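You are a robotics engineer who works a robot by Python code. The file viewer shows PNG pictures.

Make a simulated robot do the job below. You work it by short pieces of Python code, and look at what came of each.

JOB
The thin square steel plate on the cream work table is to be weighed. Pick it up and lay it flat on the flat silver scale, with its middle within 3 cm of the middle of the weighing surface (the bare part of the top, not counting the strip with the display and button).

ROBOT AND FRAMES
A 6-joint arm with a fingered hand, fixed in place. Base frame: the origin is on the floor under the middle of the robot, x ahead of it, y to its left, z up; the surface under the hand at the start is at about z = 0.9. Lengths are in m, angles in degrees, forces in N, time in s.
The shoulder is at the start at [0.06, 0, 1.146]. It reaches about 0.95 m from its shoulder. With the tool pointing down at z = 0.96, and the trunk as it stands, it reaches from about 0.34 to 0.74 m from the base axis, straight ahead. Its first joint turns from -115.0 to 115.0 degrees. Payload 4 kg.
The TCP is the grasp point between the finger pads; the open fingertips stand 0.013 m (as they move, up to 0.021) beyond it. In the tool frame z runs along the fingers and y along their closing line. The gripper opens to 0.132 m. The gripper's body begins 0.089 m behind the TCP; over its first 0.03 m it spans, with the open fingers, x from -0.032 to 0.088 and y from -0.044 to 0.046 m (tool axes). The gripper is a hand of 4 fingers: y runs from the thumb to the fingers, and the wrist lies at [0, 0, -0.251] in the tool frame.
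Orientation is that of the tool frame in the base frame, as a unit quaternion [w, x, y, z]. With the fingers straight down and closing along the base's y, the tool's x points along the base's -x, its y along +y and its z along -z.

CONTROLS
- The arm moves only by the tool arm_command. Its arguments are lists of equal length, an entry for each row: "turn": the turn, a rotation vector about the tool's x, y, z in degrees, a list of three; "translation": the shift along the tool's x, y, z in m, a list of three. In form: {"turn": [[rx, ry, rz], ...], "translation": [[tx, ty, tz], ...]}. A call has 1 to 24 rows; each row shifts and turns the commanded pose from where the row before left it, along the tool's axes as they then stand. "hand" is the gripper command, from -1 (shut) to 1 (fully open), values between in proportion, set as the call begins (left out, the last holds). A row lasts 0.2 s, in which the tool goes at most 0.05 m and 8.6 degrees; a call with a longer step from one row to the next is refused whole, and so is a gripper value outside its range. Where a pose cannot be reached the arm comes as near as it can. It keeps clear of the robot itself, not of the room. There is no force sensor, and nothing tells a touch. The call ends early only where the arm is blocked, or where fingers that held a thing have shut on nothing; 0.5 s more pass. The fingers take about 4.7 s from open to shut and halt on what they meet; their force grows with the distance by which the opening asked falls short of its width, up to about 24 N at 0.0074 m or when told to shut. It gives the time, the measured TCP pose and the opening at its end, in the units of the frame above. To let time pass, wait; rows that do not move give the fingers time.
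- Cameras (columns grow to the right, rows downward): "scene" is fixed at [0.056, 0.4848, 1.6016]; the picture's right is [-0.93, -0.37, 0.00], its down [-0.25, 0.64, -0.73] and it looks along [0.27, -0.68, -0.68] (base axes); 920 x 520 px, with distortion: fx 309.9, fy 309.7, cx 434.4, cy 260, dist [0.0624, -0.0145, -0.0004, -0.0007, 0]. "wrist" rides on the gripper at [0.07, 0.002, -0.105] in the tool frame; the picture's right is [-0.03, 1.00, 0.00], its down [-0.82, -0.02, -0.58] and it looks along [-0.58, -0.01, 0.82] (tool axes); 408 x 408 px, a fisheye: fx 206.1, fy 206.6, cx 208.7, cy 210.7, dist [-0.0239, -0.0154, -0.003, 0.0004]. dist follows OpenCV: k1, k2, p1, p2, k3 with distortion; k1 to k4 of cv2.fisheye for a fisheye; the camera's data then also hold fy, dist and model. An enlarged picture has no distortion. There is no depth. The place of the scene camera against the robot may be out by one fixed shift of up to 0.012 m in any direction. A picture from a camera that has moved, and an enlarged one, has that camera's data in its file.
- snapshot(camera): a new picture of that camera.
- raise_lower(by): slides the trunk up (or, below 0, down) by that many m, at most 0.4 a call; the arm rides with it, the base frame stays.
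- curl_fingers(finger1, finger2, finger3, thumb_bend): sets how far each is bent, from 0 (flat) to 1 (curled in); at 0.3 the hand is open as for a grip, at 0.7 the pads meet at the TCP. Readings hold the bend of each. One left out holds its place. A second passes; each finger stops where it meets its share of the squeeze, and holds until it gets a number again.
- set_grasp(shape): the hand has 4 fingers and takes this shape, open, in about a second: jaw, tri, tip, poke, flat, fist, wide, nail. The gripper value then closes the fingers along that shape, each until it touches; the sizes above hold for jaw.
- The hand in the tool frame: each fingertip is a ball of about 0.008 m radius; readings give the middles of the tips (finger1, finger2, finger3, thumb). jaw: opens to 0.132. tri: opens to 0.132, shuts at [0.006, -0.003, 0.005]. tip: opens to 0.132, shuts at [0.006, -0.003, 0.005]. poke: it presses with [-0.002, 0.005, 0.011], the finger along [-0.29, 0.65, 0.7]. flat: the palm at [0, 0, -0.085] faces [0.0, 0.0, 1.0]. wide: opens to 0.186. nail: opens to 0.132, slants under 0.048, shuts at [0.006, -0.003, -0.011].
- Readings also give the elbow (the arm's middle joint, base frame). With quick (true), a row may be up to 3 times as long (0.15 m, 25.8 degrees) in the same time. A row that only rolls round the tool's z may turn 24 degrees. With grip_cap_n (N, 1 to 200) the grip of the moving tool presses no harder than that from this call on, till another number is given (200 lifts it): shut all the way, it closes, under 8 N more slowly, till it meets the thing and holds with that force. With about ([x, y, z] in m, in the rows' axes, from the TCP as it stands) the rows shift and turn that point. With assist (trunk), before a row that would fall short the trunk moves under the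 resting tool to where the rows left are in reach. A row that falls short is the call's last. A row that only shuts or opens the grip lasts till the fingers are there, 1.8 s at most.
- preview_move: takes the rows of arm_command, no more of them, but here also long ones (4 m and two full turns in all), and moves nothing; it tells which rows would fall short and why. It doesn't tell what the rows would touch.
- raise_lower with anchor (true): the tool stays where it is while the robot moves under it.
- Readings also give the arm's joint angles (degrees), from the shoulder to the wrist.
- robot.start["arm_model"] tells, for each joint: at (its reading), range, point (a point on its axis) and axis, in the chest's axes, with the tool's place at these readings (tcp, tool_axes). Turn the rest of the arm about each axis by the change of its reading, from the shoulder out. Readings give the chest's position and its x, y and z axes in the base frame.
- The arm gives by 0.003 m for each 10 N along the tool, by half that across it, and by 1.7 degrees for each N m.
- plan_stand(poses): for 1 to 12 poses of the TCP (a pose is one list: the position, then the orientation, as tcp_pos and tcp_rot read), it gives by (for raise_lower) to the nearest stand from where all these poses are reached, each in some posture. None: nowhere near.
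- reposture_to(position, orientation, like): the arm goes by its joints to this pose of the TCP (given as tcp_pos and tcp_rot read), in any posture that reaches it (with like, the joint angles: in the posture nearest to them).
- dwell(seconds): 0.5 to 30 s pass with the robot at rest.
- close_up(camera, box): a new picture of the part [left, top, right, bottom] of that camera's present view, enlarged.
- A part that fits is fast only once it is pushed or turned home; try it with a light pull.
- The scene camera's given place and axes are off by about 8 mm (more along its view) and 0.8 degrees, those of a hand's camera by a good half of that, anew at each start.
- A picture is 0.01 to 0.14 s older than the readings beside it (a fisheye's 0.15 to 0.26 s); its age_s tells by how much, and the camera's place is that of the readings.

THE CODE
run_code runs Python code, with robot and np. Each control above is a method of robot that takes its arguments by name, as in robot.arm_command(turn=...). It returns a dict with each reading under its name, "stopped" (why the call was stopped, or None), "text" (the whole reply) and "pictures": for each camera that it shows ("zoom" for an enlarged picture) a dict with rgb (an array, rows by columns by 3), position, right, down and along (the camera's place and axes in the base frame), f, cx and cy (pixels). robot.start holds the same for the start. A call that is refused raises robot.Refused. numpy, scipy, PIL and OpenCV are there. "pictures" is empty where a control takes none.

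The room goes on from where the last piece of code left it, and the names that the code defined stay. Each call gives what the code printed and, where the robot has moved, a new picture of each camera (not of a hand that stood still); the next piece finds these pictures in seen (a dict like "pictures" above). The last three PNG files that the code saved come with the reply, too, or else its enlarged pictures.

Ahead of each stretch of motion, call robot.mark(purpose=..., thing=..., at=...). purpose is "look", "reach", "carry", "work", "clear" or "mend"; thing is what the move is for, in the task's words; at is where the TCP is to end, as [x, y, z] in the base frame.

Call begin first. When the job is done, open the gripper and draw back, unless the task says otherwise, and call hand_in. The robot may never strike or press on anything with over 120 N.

Request:
begin()

```text
The code runs in /workdir/runs/start0.
time: 0.0
tcp_pos: [0.4829, 0.0132, 1.1148]
tcp_rot: [0.001, 0.0, 1.0, 0.0]
width: 0.132
shape: jaw
bend: [0.3, 0.3, 0.3, 0.3]
fingertips: [[0.0179, 0.0731, 0.0051], [-0.0182, 0.0732, 0.0045], [-0.018, -0.0738, 0.0051], [0.0181, -0.0744, 0.005]]
joint angles: [-2.0, 17.9, 0.0, 106.8, 0.0, 55.2, -88.0]
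elbow: [0.2152, 0.0064, 1.5045]
trunk travel left (down, up): [-0.853, 0.137]
chest position: [-0.0012, -0.0008, 1.1453]
chest axes: [[1.0, -0.0002, 0.0], [0.0002, 1.0, 0.0], [0.0, 0.0, 1.0]]
at 0 s; pictures: scene, wrist
```

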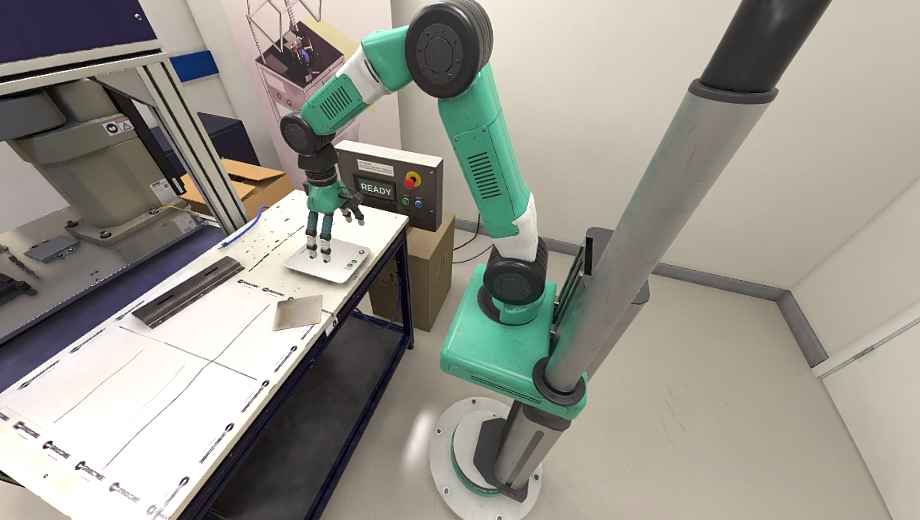

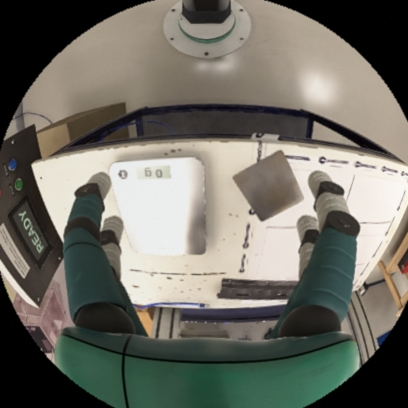

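```python
import json
print({k:v for k,v in robot.start.items() if k not in('pictures',)})
for k,p in robot.start['pictures'].items(): print(k,{a:b for a,b in p.items() if a!='rgb'})
z1=robot.close_up(camera='scene',box=[255,275,345,345])
z2=robot.close_up(camera='scene',box=[275,220,385,300])
z3=robot.close_up(camera='wrist',box=[215,130,320,235])
for z in (z1,z2,z3):
    print(z['text']); print({a:(b if a!='rgb' else b.shape) for a,b in z['pictures']['zoom'].items()})
```

```text
{'stopped': None, 'text': 'time: 0.0\ntcp_pos: [0.4829, 0.0132, 1.1148]\ntcp_rot: [0.001, 0.0, 1.0, 0.0]\nwidth: 0.132\nshape: jaw\nbend: [0.3, 0.3, 0.3, 0.3]\nfingertips: [[0.0179, 0.0731, 0.0051], [-0.0182, 0.0732, 0.0045], [-0.018, -0.0738, 0.0051], [0.0181, -0.0744, 0.005]]\njoint angles: [-2.0, 17.9, 0.0, 106.8, 0.0, 55.2, -88.0]\nelbow: [0.2152, 0.0064, 1.5045]\ntrunk travel left (down, up): [-0.853, 0.137]\nchest position: [-0.0012, -0.0008, 1.1453]\nchest axes: [[1.0, -0.0002, 0.0], [0.0002, 1.0, 0.0], [0.0, 0.0, 1.0]]', 'time': 0.0, 'tcp_pos': [0.4829, 0.0132, 1.1148], 'tcp_rot': [0.001, 0.0, 1.0, 0.0], 'width': 0.132, 'shape': 'jaw', 'bend': [0.3, 0.3, 0.3, 0.3], 'fingertips': [[0.0179, 0.0731, 0.0051], [-0.0182, 0.0732, 0.0045], [-0.018, -0.0738, 0.0051], [0.0181, -0.0744, 0.005]], 'joint angles': [-2.0, 17.9, 0.0, 106.8, 0.0, 55.2, -88.0], 'elbow': [0.2152, 0.0064, 1.5045], 'trunk travel left (down, up)': [-0.853, 0.137], 'chest position': [-0.0012, -0.0008, 1.1453], 'chest axes': [[1.0, -0.0002, 0.0], [0.0002, 1.0, 0.0], [0.0, 0.0, 1.0]], 'arm_model': {'at': [-1.97, 17.93, 0.0, 106.82, 0.0, 55.25, -88.02], 'range': [[-112.0, 112.0], [-18.0, 155.0], [0.0, 0.0], [2.0, 147.0], [-164.0, 164.0], [-115.0, 115.0], [-172.0, 172.0]], 'point': [[0.06, 0.0, -0.1], [0.06, 0.0, 0.0], [0.096,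 0.0012, 0.1113], [0.2154, 0.0053, 0.3594], [0.3155, 0.0088, 0.3353], [0.4831, 0.0145, 0.219], [0.4831, 0.0145, 0.149]], 'axis': [[0.0, 0.0, -1.0], [-0.0343, 0.9994, 0.0], [0.0, 0.0, 0.0], [-0.0343, 0.9994, 0.0], [0.8211, 0.0282, -0.57], [-0.0344, 0.9994, 0.0], [0.0, 0.0, -1.0]], 'slides': [False, False, False, False, False, False, False], 'tcp': [0.4831, 0.0145, -0.0324], 'tool_axes': [[-1.0, 0.0002, 0.0], [0.0002, 1.0, 0.0], [0.0, 0.0, -1.0]]}}
scene {'position': array([0.056 , 0.4848, 1.6016]), 'right': array([-0.9301, -0.3673,  0.    ]), 'down': array([-0.2513,  0.6363, -0.7293]), 'along': array([ 0.2679, -0.6783, -0.6842]), 'f': 309.9, 'cx': 434.4, 'cy': 260.0, 'fy': 309.7, 'dist': array([ 0.0624, -0.0145, -0.0004, -0.0007,  0.    ]), 'model': 'radial', 'age_s': 0.06}
wrist {'position': array([0.4128, 0.0173, 1.2173]), 'right': array([2.600e-02, 9.997e-01, 3.000e-04]), 'down': array([ 0.8155, -0.0213,  0.5783]), 'along': array([ 0.5781, -0.0148, -0.8158]), 'f': 206.1, 'cx': 208.7, 'cy': 210.7, 'fy': 206.6, 'dist': array([-0.0239, -0.0154, -0.003 ,  0.0004]), 'model': 'fisheye', 'age_s': 0.241}
7.45 times; it has an f, cx and cy of its own
{'position': array([0.056 , 0.4848, 1.6016]), 'right': array([-0.9301, -0.3673,  0.    ]), 'down': array([-0.2513,  0.6363, -0.7293]), 'along': array([ 0.2679, -0.6783, -0.6842]), 'f': 2309.8, 'cx': 1445.4, 'cy': -110.4, 'age_s': 0.06, 'rgb': (518, 920, 3)}
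6.48 times; it has an f, cx and cy of its own
{'position': array([0.056 , 0.4848, 1.6016]), 'right': array([-0.9301, -0.3673,  0.    ]), 'down': array([-0.2513,  0.6363, -0.7293]), 'along': array([ 0.2679, -0.6783, -0.6842]), 'f': 2009.0, 'cx': 1128.0, 'cy': 258.6, 'age_s': 0.06, 'rgb': (518, 920, 3)}
3.20 times; it has an f, cx and cy of its own
{'position': array([0.4128, 0.0173, 1.2173]), 'right': array([2.600e-02, 9.997e-01, 3.000e-04]), 'down': array([ 0.8155, -0.0213,  0.5783]), 'along': array([ 0.5781, -0.0148, -0.8158]), 'f': 658.6, 'cx': -20.2, 'cy': 314.9, 'age_s': 0.241, 'rgb': (408, 408, 3)}
at 0 s; pictures: 002_zoom.png, 003_zoom.png, 004_zoom.png
```

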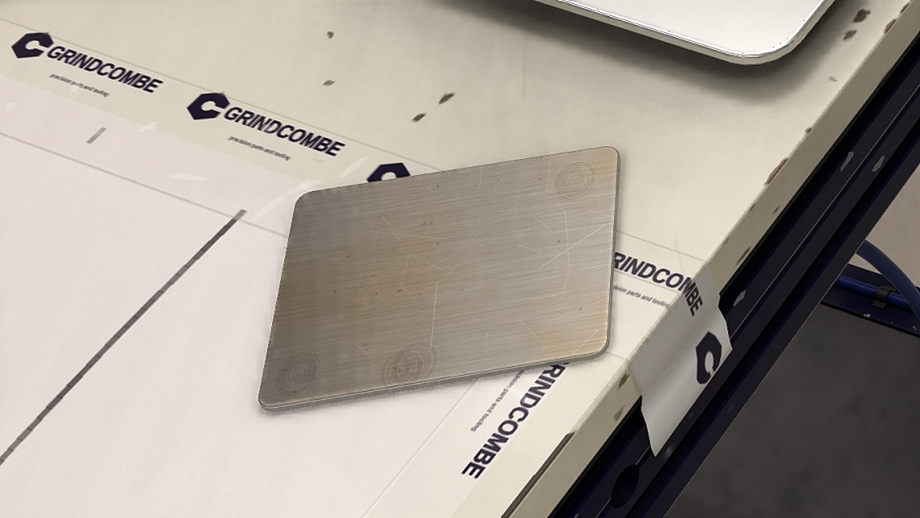

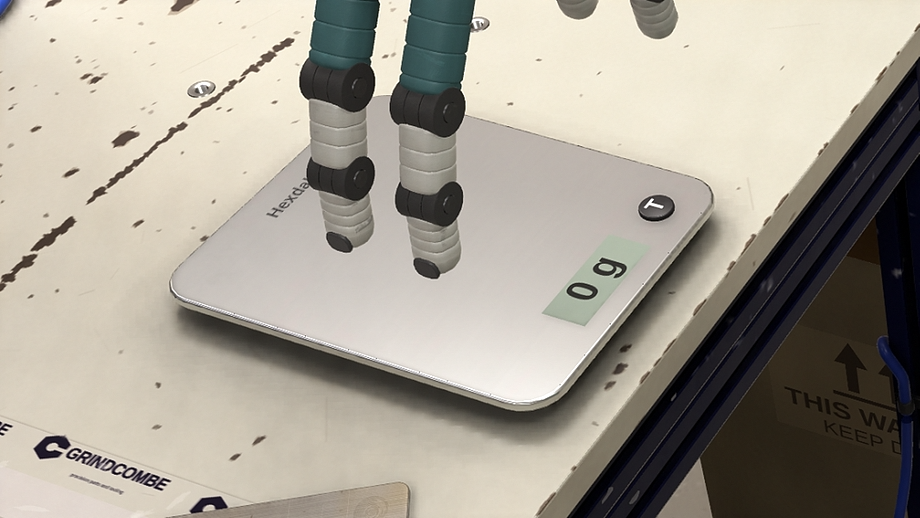

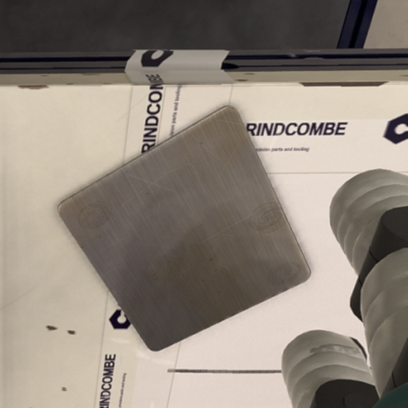

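```python
from PIL import Image
import cv2
P1=z1['pictures']['zoom'];P2=z2['pictures']['zoom'];P3=z3['pictures']['zoom']
def ray(p,u,v):
    if 'model' in p and p['model']=='fisheye':
        K=np.array([[p['f'],0,p['cx']],[0,p['fy'],p['cy']],[0,0,1.]])
        x,y=cv2.fisheye.undistortPoints(np.array([[[u,v]]],float),K,np.array(p['dist']))[0,0]
    elif 'model' in p:
        K=np.array([[p['f'],0,p['cx']],[0,p['fy'],p['cy']],[0,0,1.]])
        x,y=cv2.undistortPoints(np.array([[[u,v]]],float),K,np.array(p['dist']))[0,0]
    else:
        x=(u-p['cx'])/p['f'];y=(v-p['cy'])/p['f']
    d=p['right']*x+p['down']*y+p['along']
    return np.array(p['position']),d/np.linalg.norm(d)
def onz(p,u,v,z):
    o,d=ray(p,u,v); return o+d*(z-o[2])/d[2]
def tri(*obs):
    A=np.zeros((3,3));b=np.zeros(3);R=[ray(*o) for o in obs]
    for o,d in R:
        M=np.eye(3)-np.outer(d,d);A+=M;b+=M@o
    X=np.linalg.solve(A,b)
    return X,[np.linalg.norm(np.cross(X-o,d)) for o,d in R]
np.set_printoptions(precision=4,suppress=True)
s=[(620,144),(608,352),(256,409),(297,192)]
w=[(54,205),(232,101),(315,276),(152,355)]
for a,b in zip(s,w): print(tri((P1,*a),(P3,*b)))
for zz in (0.89,0.9,0.91):
    for P,c in((P1,s),(P3,w)):
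        Q=np.array([onz(P,*a,zz) for a in c]);print(zz,Q.mean(0),np.linalg.norm(Q-np.roll(Q,1,0),axis=1))
z4=robot.close_up(camera='wrist',box=[100,145,220,265]);P4=z4['pictures']['zoom']
z5=robot.close_up(camera='scene',box=[268,316,298,336]);P5=z5['pictures']['zoom']
z6=robot.close_up(camera='scene',box=[295,190,375,270]);P6=z6['pictures']['zoom']
```

```text
(array([0.568 , 0.0532, 0.91  ]), [np.float64(0.005046055570702402), np.float64(0.00504605557070247)])
(array([0.5161, 0.1349, 0.9072]), [np.float64(0.0035134783043039627), np.float64(0.0035134783043038894)])
(array([0.6172, 0.2012, 0.9054]), [np.float64(0.004279260913776255), np.float64(0.004279260913776248)])
(array([0.6737, 0.1171, 0.904 ]), [np.float64(0.0047671996953799894), np.float64(0.004767199695379785)])
0.89 [0.612  0.1176 0.89  ] [0.1237 0.1033 0.1238 0.1034]
0.89 [0.5979 0.1304 0.89  ] [0.1255 0.1016 0.1243 0.1047]
0.9 [0.6042 0.1228 0.9   ] [0.1219 0.1018 0.1221 0.1019]
0.9 [0.5922 0.1269 0.9   ] [0.1217 0.0985 0.1205 0.1015]
0.91 [0.5964 0.1279 0.91  ] [0.1202 0.1004 0.1203 0.1005]
0.91 [0.5866 0.1235 0.91  ] [0.1178 0.0954 0.1167 0.0983]
at 0 s; pictures: 005_zoom.png, 006_zoom.png, 007_zoom.png
```

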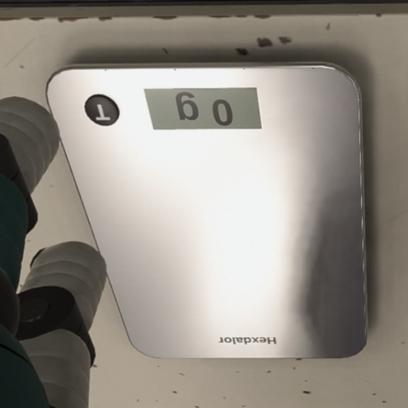

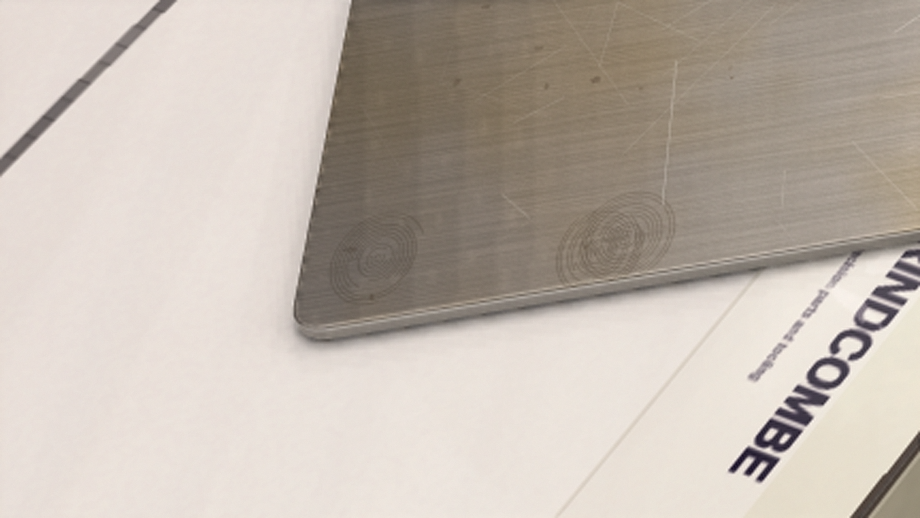

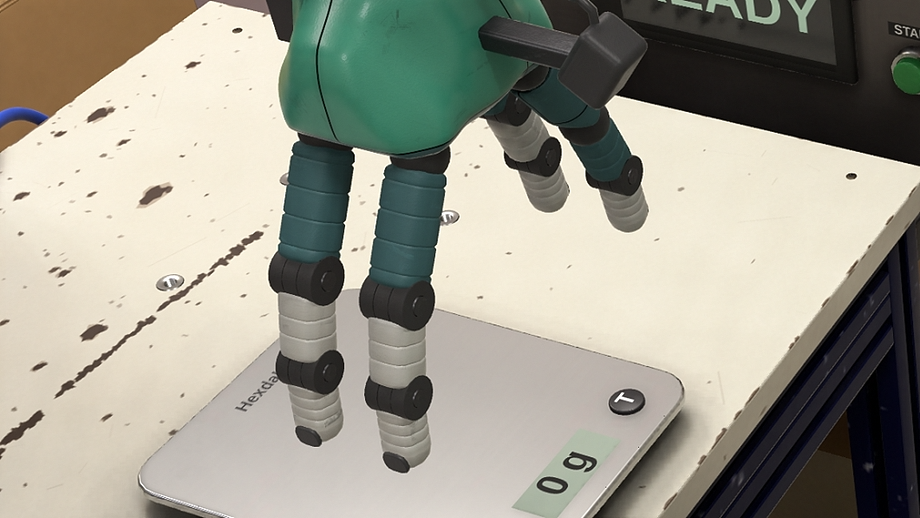

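```python
def proj(p,X):
    d=np.array(X)-p['position'];c=np.array([d@p['right'],d@p['down'],d@p['along']])
    if p.get('model')=='fisheye':
        K=np.array([[p['f'],0,p['cx']],[0,p['fy'],p['cy']],[0,0,1.]])
        return cv2.fisheye.projectPoints(c.reshape(1,1,3),np.zeros(3),np.zeros(3),K,np.array(p['dist']))[0].ravel()
    if p.get('model')=='radial':
        K=np.array([[p['f'],0,p['cx']],[0,p['fy'],p['cy']],[0,0,1.]])
        return cv2.projectPoints(c.reshape(1,1,3),np.zeros(3),np.zeros(3),K,np.array(p['dist']))[0].ravel()
    return np.array([p['cx']+p['f']*c[0]/c[2],p['cy']+p['f']*c[1]/c[2]])
print(P5['f'])
X=onz(P5,450,305,0.906);print(X,proj(P5,X),proj(P5,X-[0,0,0.003]))
print(P5['rgb'][295:330,450].mean(1))
Image.fromarray(P5['rgb'][250:360,280:480]).resize((1200,660),Image.BICUBIC).save('a.png')
# scale
for a,b in [((656,205),(101,108)),((612,234),(144,88)),((651,248),(144,88)),((584,326),(257,87)),((542,312),(262,128)),((612,234),(153,129))]:
    print(tri((P2,*a),(P4,*b)))
z7=robot.close_up(camera='scene',box=[298,228,342,268]);P7=z7['pictures']['zoom']
Image.fromarray(P7['rgb']).save('b.png')
z8=robot.close_up(camera='wrist',box=[285,160,375,290]);P8=z8['pictures']['zoom']
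Image.fromarray(P8['rgb']).resize((816,816),Image.BICUBIC).save('c.png')
```

```text
4950.5
[0.6011 0.1866 0.906 ] [449.9147 305.1314] [455.8452 315.5455]
[110.6667 114.3333 116.6667 114.     110.6667 111.     112.6667 119.
 129.6667 137.3333 140.6667 140.3333 132.6667 137.3333 151.3333 152.3333
 138.     126.6667 124.6667 122.3333 123.6667 121.3333 117.     111.
 103.3333  98.     103.     115.     129.6667 141.     152.     160.3333
 167.6667 176.6667 184.    ]
(array([ 0.5328, -0.1109,  0.9538]), [np.float64(0.004375850352842034), np.float64(0.004375850352842176)])
(array([ 0.525 , -0.0786,  0.9662]), [np.float64(0.012459869308032966), np.float64(0.012459869308032973)])
(array([ 0.5281, -0.0938,  0.9414]), [np.float64(0.0038252178220986757), np.float64(0.0038252178220987013)])
(array([ 0.5326, -0.0409,  0.9348]), [np.float64(0.004393915726114965), np.float64(0.00439391572611489)])
(array([ 0.5559, -0.0418,  0.934 ]), [np.float64(0.004839465999282188), np.float64(0.00483946599928231)])
(array([ 0.5503, -0.0948,  0.9416]), [np.float64(0.004063276043054636), np.float64(0.004063276043054546)])
at 0 s; pictures: a.png, b.png, c.png
```

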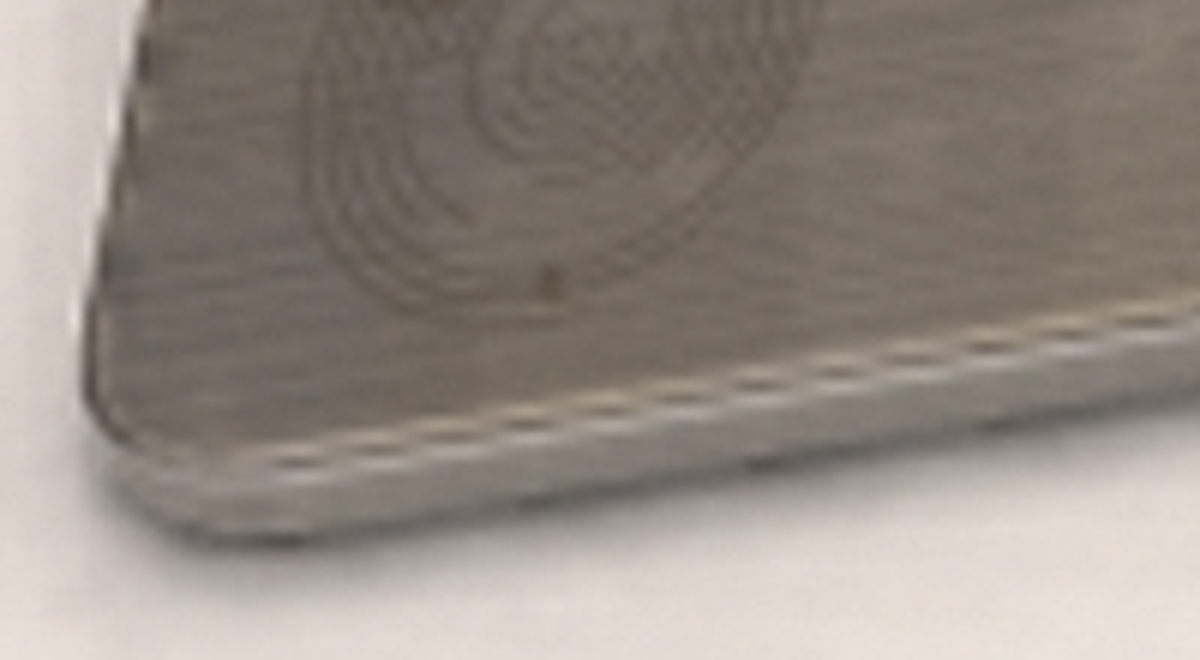

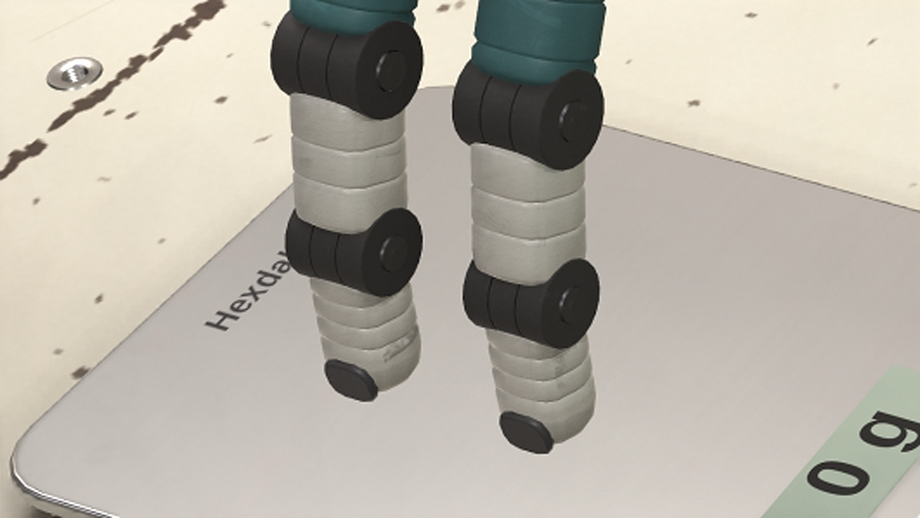

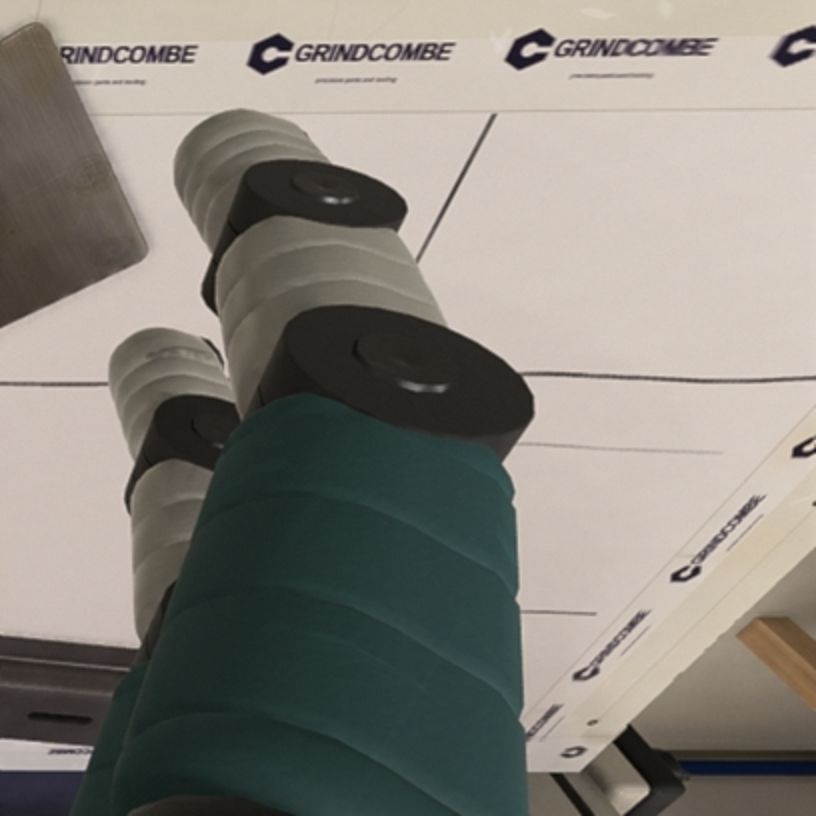

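```python
def projN(p,X):
    d=X-p['position'];c=np.stack([d@p['right'],d@p['down'],d@p['along']],-1)
    x=c[...,0]/c[...,2];y=c[...,1]/c[...,2]
    if p.get('model')=='fisheye':
        r=np.hypot(c[...,0],c[...,1]);th=np.arctan2(r,c[...,2]);k=p['dist']
        td=th*(1+k[0]*th**2+k[1]*th**4+k[2]*th**6+k[3]*th**8)
        return np.stack([p['cx']+p['f']*td*c[...,0]/r,p['cy']+p['fy']*td*c[...,1]/r],-1)
    if p.get('model')=='radial':
        k=p['dist'];r2=x*x+y*y;s=1+k[0]*r2+k[1]*r2*r2
        return np.stack([p['cx']+p['f']*(x*s+2*k[2]*x*y+k[3]*(r2+2*x*x)),p['cy']+p['fy']*(y*s+k[2]*(r2+2*y*y)+2*k[3]*x*y)],-1)
    return np.stack([p['cx']+p['f']*x,p['cy']+p['f']*y],-1)
def ortho(p,z,xr=(0.45,0.8),yr=(-0.25,0.3),res=0.0005):
    xs=np.arange(xr[1],xr[0],-res);ys=np.arange(yr[1],yr[0],-res)
    Y,Xx=np.meshgrid(ys,xs);G=np.stack([Xx,Y,np.full_like(Y,z)],-1)
    uv=projN(p,G).astype(np.float32)
    im=cv2.remap(np.ascontiguousarray(p['rgb']),uv[...,0],uv[...,1],cv2.INTER_CUBIC)
    for x in np.arange(np.ceil(xr[0]/.05)*.05,xr[1],.05):
        r=int(round((xr[1]-x)/res));cv2.line(im,(0,r),(im.shape[1],r),(255,0,0),1);cv2.putText(im,'%.2f'%x,(2,r-2),0,0.45,(255,0,0))
    for y in np.arange(np.ceil(yr[0]/.05)*.05,yr[1],.05):
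        c=int(round((yr[1]-y)/res));cv2.line(im,(c,0),(c,im.shape[0]),(255,0,0),1);cv2.putText(im,'%.2f'%y,(c+2,12),0,0.45,(255,0,0))
    return im
P9=robot.close_up(camera='scene',box=[215,215,385,365])['pictures']['zoom']
W0=robot.start['pictures']['wrist']
Image.fromarray(ortho(P9,0.902)).save('a.png');Image.fromarray(ortho(W0,0.902)).save('b.png')
print({a:b for a,b in P4.items() if a!='rgb'})
Image.fromarray(ortho(P4,0.902)).save('c.png')
```

```text
{'position': array([0.4128, 0.0173, 1.2173]), 'right': array([0.026 , 0.9997, 0.0003]), 'down': array([ 0.8155, -0.0213,  0.5783]), 'along': array([ 0.5781, -0.0148, -0.8158]), 'f': 605.5, 'cx': 372.9, 'cy': 224.7, 'age_s': 0.241}
at 0 s; pictures: a.png, b.png, c.png
```

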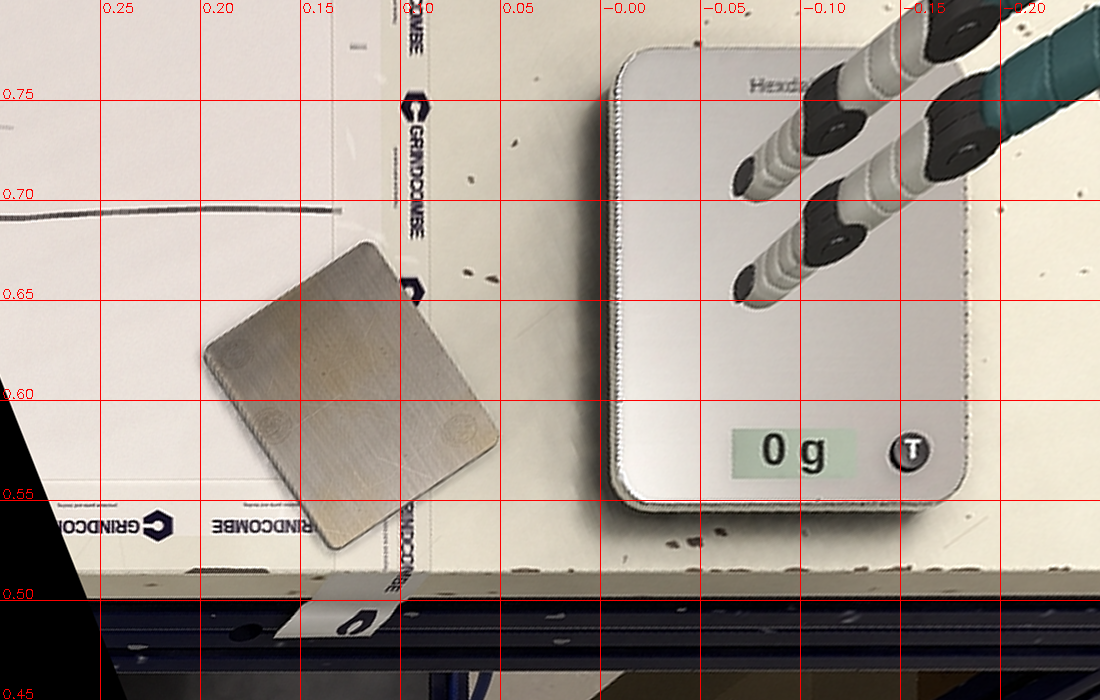

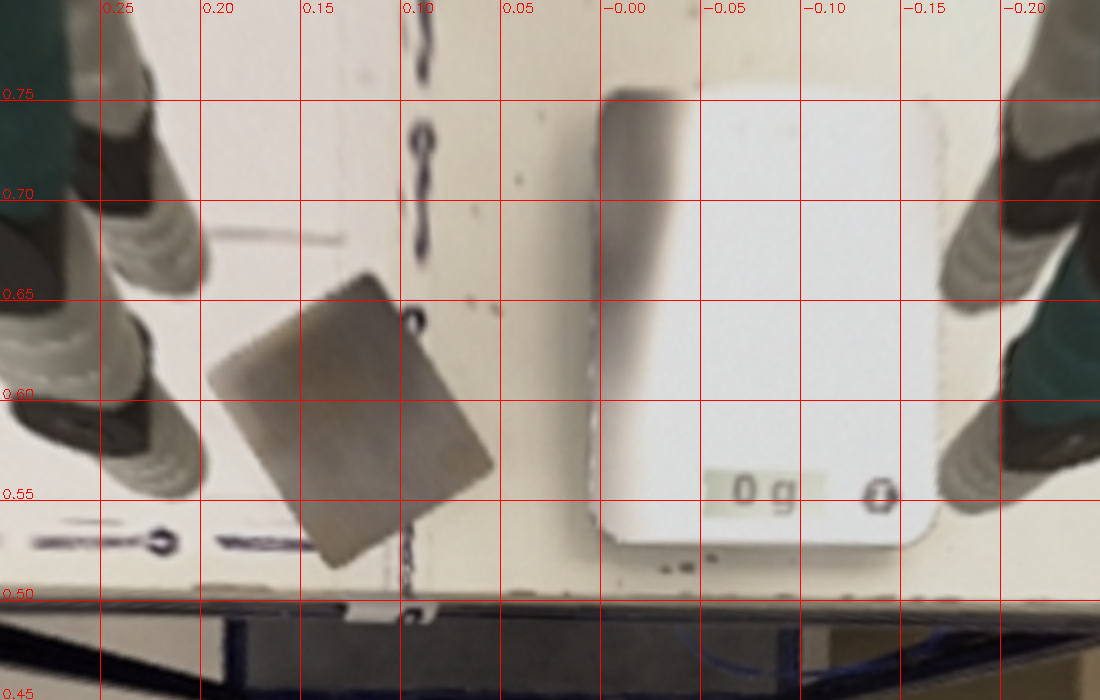

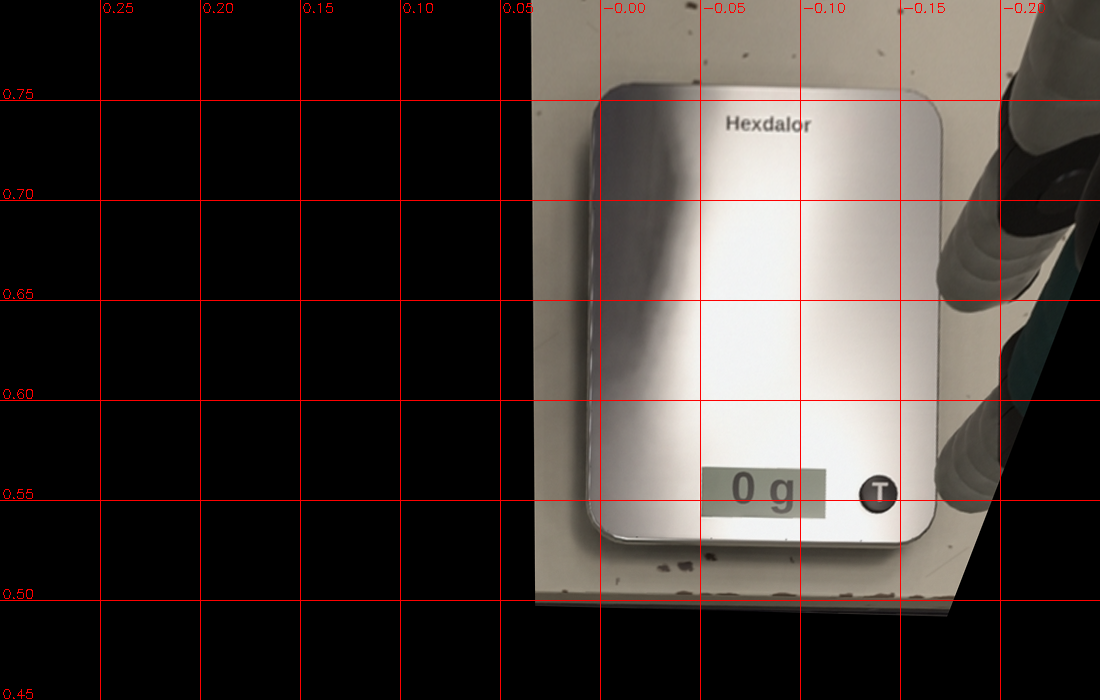

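```python
from scipy.spatial.transform import Rotation as Rot, Slerp
def q2R(q): return Rot.from_quat([q[1],q[2],q[3],q[0]])
def tiles(cam,boxes): return [robot.close_up(camera=cam,box=b)['pictures']['zoom'] for b in boxes]
T0=tiles('wrist',[[x,y,x+80,y+80] for x in (60,120,180,230,280) for y in (130,175,220)])
S0=tiles('scene',[[x,y,x+110,y+62] for x in (200,290) for y in (220,265,310)])
st0={k:robot.start[k] for k in('tcp_pos','tcp_rot','fingertips')}
def tipsW(r): return np.array(r['tcp_pos'])+q2R(r['tcp_rot']).apply(np.array(r['fingertips']))
def drawtips(p,r,sc=1):
    im=cv2.resize(np.ascontiguousarray(p['rgb']),None,fx=sc,fy=sc,interpolation=cv2.INTER_CUBIC)
    for t in tipsW(r):
        d=t-p['position'];L=np.linalg.norm(d);d/=L;a=np.cross(d,[1,0.1,0]);a/=np.linalg.norm(a);b=np.cross(d,a)
        pts=np.array([t+0.008*(a*np.cos(k)+b*np.sin(k)) for k in np.linspace(0,2*np.pi,40)])
        cv2.polylines(im,[((projN(p,pts)+.5)*sc-.5).round().astype(np.int32)],True,(255,0,0),1)
    return im
Image.fromarray(np.hstack([drawtips(T0[1],st0,2),drawtips(T0[13],st0,2)])).save('a.png')
Image.fromarray(drawtips(P6,st0,1)).save('b.png')
Image.fromarray(np.hstack([drawtips(T0[0],st0,2),drawtips(T0[12],st0,2)])).save('c.png')
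```

```text
at 0 s; pictures: a.png, b.png, c.png
```

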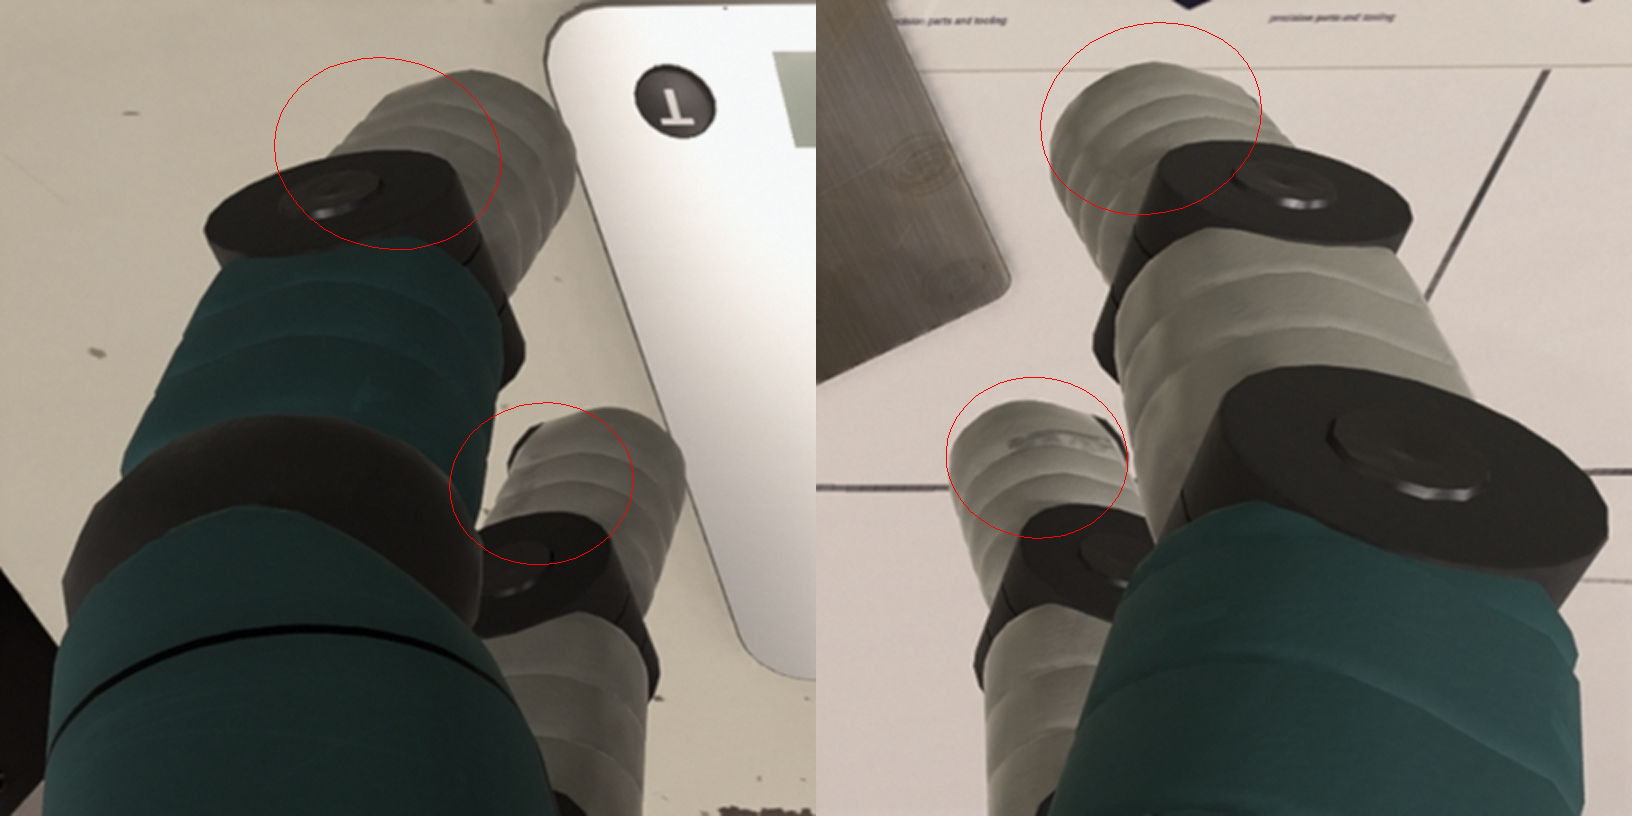

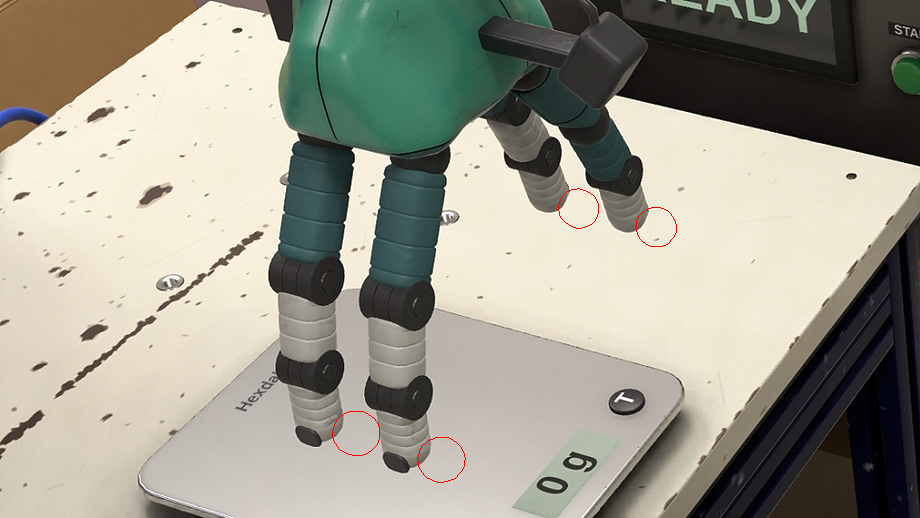

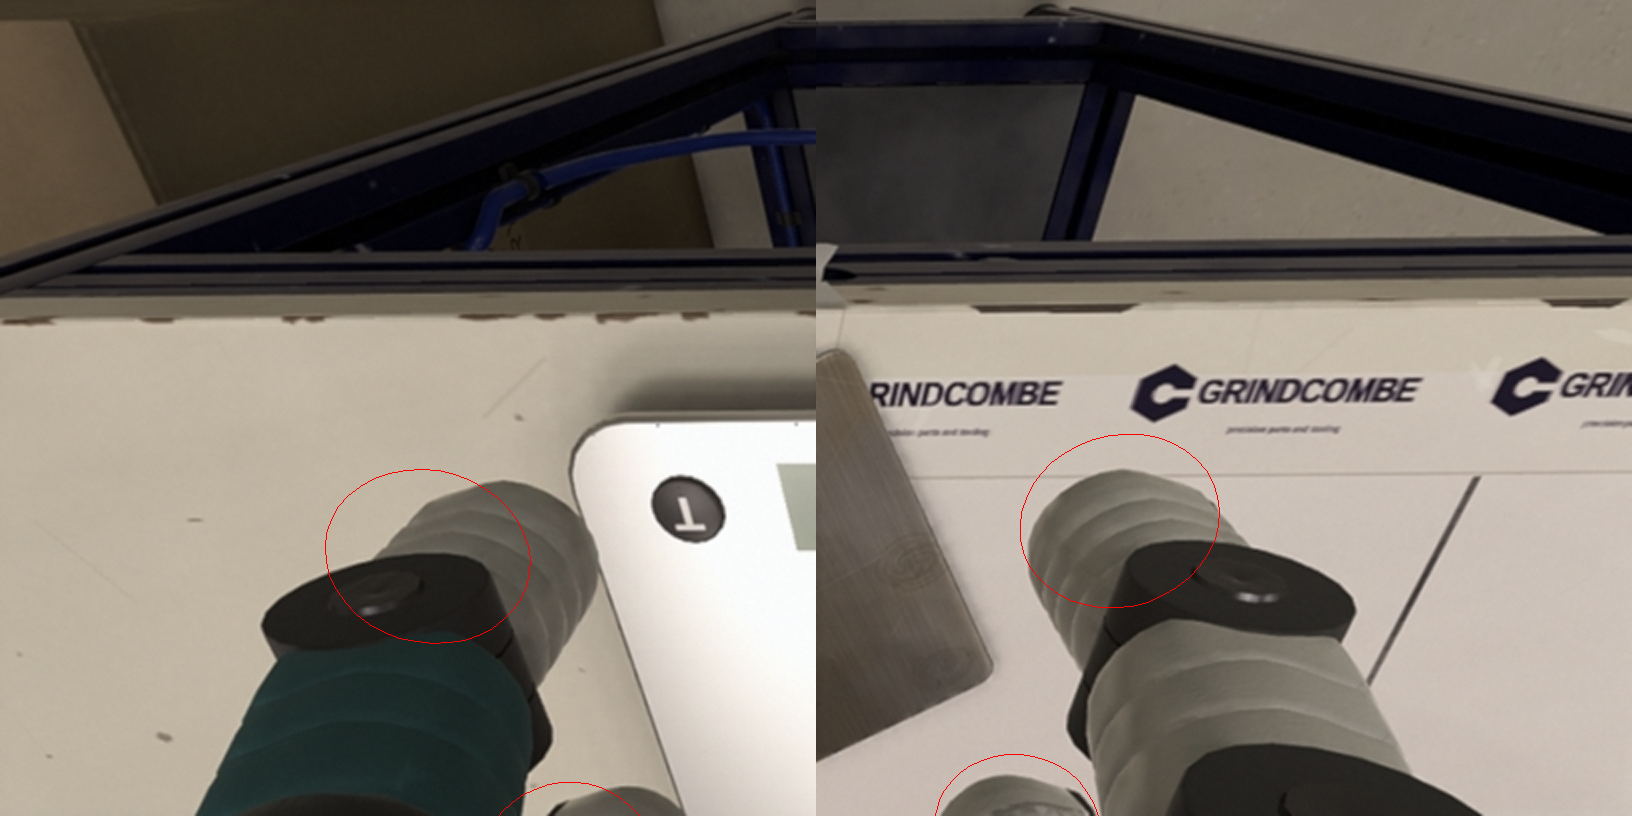

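```python
Rdown=Rot.from_quat([0,1,0,0])
def Ryaw(a): return Rot.from_euler('z',a,degrees=True)*Rdown
cmd={'p':np.array(st0['tcp_pos']),'R':q2R(st0['tcp_rot'])}
def rows_from(poses,p=None,R=None):
    p=cmd['p'].copy() if p is None else p;R=cmd['R'] if R is None else R
    tr=[];tu=[]
    for pp,RR in poses:
        tr.append(R.inv().apply(np.array(pp)-p).tolist());tu.append((R.inv()*RR).as_rotvec(degrees=True).tolist());p=np.array(pp,float);R=RR
    return dict(turn=tu,translation=tr)
def line(p1,R1,n,ease=True):
    s=np.arange(1,n+1)/n
    if ease: s=s*s*(3-2*s)
    sl=Slerp([0,1],Rot.concatenate([cmd['R'],R1]))
    return [(cmd['p']+(np.array(p1)-cmd['p'])*k,sl(k)) for k in s]
def run(poses,**kw):
    global last
    last=robot.arm_command(**rows_from(poses),**kw)
    cmd['p']=np.array(poses[-1][0],float);cmd['R']=poses[-1][1]
    print(last['text']);print('stopped',last['stopped'],'err',np.array(last['tcp_pos'])-cmd['p'],(cmd['R'].inv()*q2R(last['tcp_rot'])).as_rotvec(degrees=True))
    return last
def qof(R): x,y,z,w=R.as_quat();return [w,x,y,z]
print(robot.plan_stand(poses=[[0.59,0.125,0.918]+qof(Ryaw(33.5)),[0.66,-0.08,0.94]+qof(Ryaw(0)),[0.66,-0.08,0.98]+qof(Ryaw(0))])['text'])
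tgt=[0.588,0.124,0.975]
poses=line(tgt,Ryaw(33.5),9)
print(robot.preview_move(**rows_from(poses))['text'])
robot.mark(purpose='reach',thing='thin square steel plate',at=tgt)
r1=run(poses,hand=0.76)
```

```text
by: 0.0
every row is in reach
fingertips at the last pose, as now bent (base frame): [[0.532, 0.177, 0.968], [0.562, 0.197, 0.968], [0.644, 0.074, 0.968], [0.614, 0.054, 0.968]]
time: 2.2
tcp_pos: [0.5899, 0.1251, 0.973]
tcp_rot: [-0.003, -0.288, 0.958, 0.002]
width: 0.1162
shape: jaw
bend: [0.35, 0.35, 0.35, 0.35]
fingertips: [[0.0176, 0.0656, 0.0063], [-0.018, 0.0662, 0.0058], [-0.0182, -0.0659, 0.0062], [0.0182, -0.0659, 0.006]]
joint angles: [-13.2, 44.4, 0.0, 88.0, 0.2, 48.1, -110.4]
elbow: [0.35, 0.0685, 1.3991]
joints allow a turn about the tool's z of: [280.0, -60.0]
trunk travel left (down, up): [-0.853, 0.137]
chest position: [-0.001, -0.0009, 1.1453]
chest axes: [[1.0, 0.0, -0.0002], [0.0, 1.0, 0.0001], [0.0002, -0.0001, 1.0]]
stopped None err [ 0.0019  0.0011 -0.002 ] [-0.3184  0.263   0.0357]
at 2 s; pictures: scene, wrist
```

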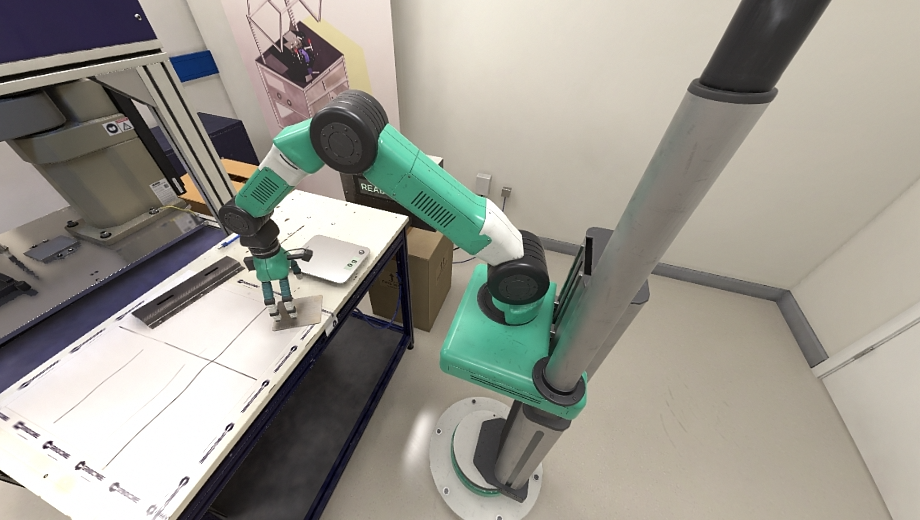

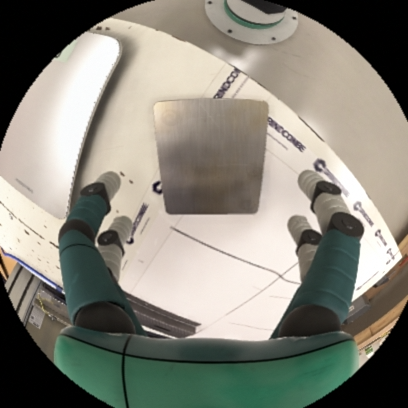

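```python
W1=robot.snapshot(camera='wrist')['pictures']['wrist']
T1=tiles('wrist',[[x,y,x+100,y+100] for x in (70,140,210,270) for y in (30,100,170)])
PP1=robot.close_up(camera='wrist',box=[135,85,285,235])['pictures']['zoom']
F1=tiles('wrist',[[75,160,165,250],[265,160,355,250]])
SC1=robot.close_up(camera='scene',box=[250,270,340,340])['pictures']['zoom']
SS1=robot.close_up(camera='scene',box=[275,220,385,300])['pictures']['zoom']
Image.fromarray(PP1['rgb']).resize((816,816),Image.BICUBIC).save('a.png')
Image.fromarray(np.hstack([drawtips(F1[0],r1,2),drawtips(F1[1],r1,2)])).save('b.png')
Image.fromarray(drawtips(SC1,r1,1)).save('c.png')
```

```text
at 2 s; pictures: a.png, b.png, c.png
```

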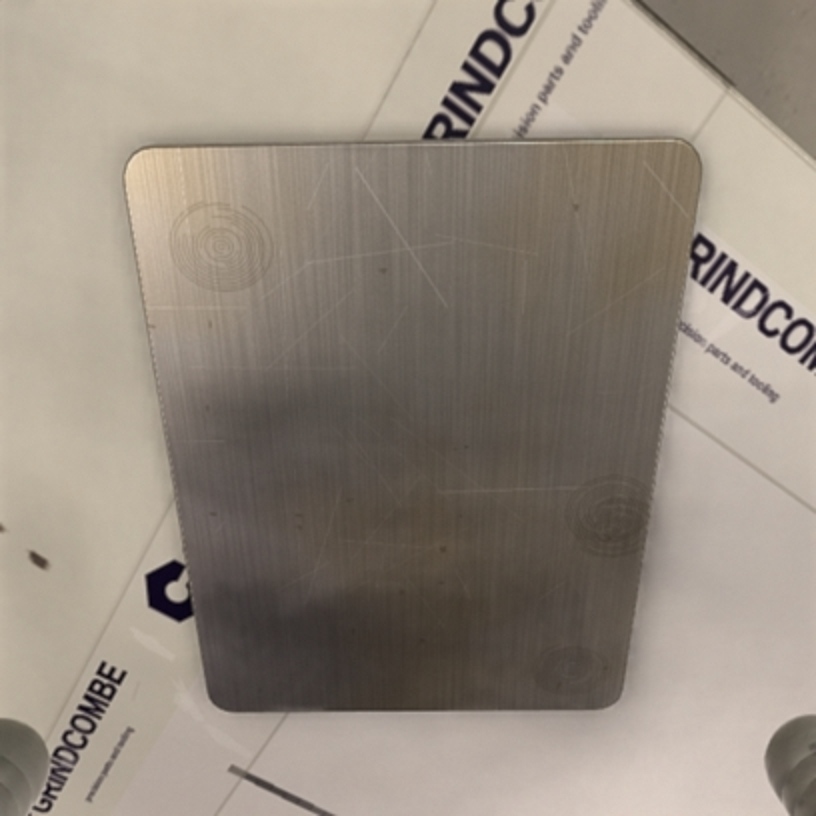

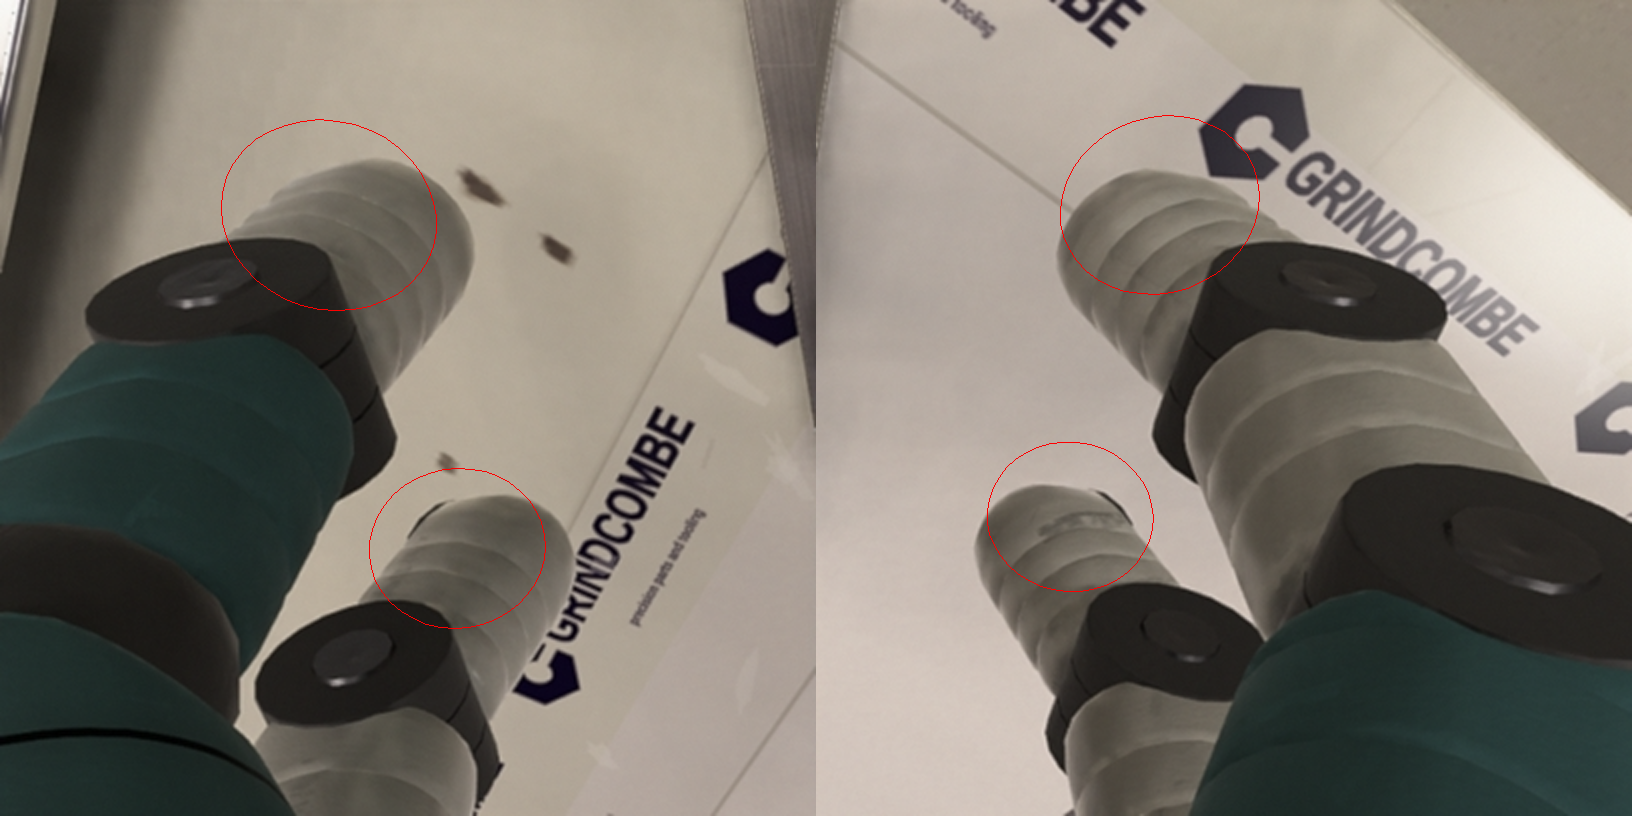

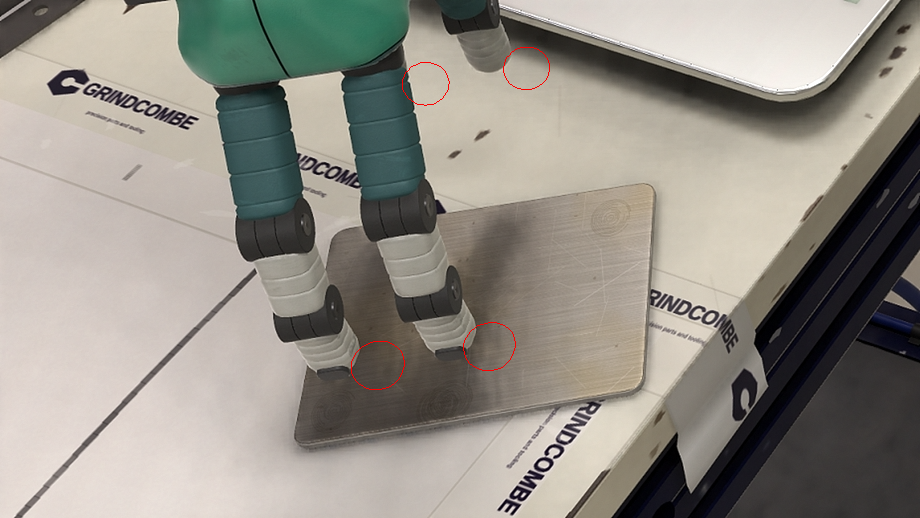

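```python
XR=(0.48,0.80);YR=(-0.25,0.35);RES=0.0004
def grid(z):
    xs=np.arange(XR[1],XR[0],-RES);ys=np.arange(YR[1],YR[0],-RES)
    Y,Xx=np.meshgrid(ys,xs);return np.stack([Xx,Y,np.full_like(Y,z)],-1)
def mosaic(T,z):
    G=grid(z);out=np.zeros(G.shape[:2],np.float32);best=np.zeros(G.shape[:2])
    for p in T:
        uv=projN(p,G).astype(np.float32);h,w=p['rgb'].shape[:2]
        m=np.minimum(np.minimum(uv[...,0],w-1-uv[...,0]),np.minimum(uv[...,1],h-1-uv[...,1]))
        m[((G-p['position'])@p['along'])<=0]=-1
        g=p['rgb'].mean(2).astype(np.float32);g=g/(cv2.GaussianBlur(g,(0,0),25)+5)
        im=cv2.remap(g,uv[...,0],uv[...,1],cv2.INTER_LINEAR)
        k=m>best;out[k]=im[k];best[k]=m[k]
    return out
M0=mosaic(T0,0.902);M1=mosaic(T1,0.902);MS=mosaic(S0,0.902)
for n,M in zip('abc',(M0,M1,MS)): Image.fromarray(np.clip(M*180,0,255).astype(np.uint8)).save(n+'.png')
```

```text
at 2 s; pictures: a.png, b.png, c.png
```

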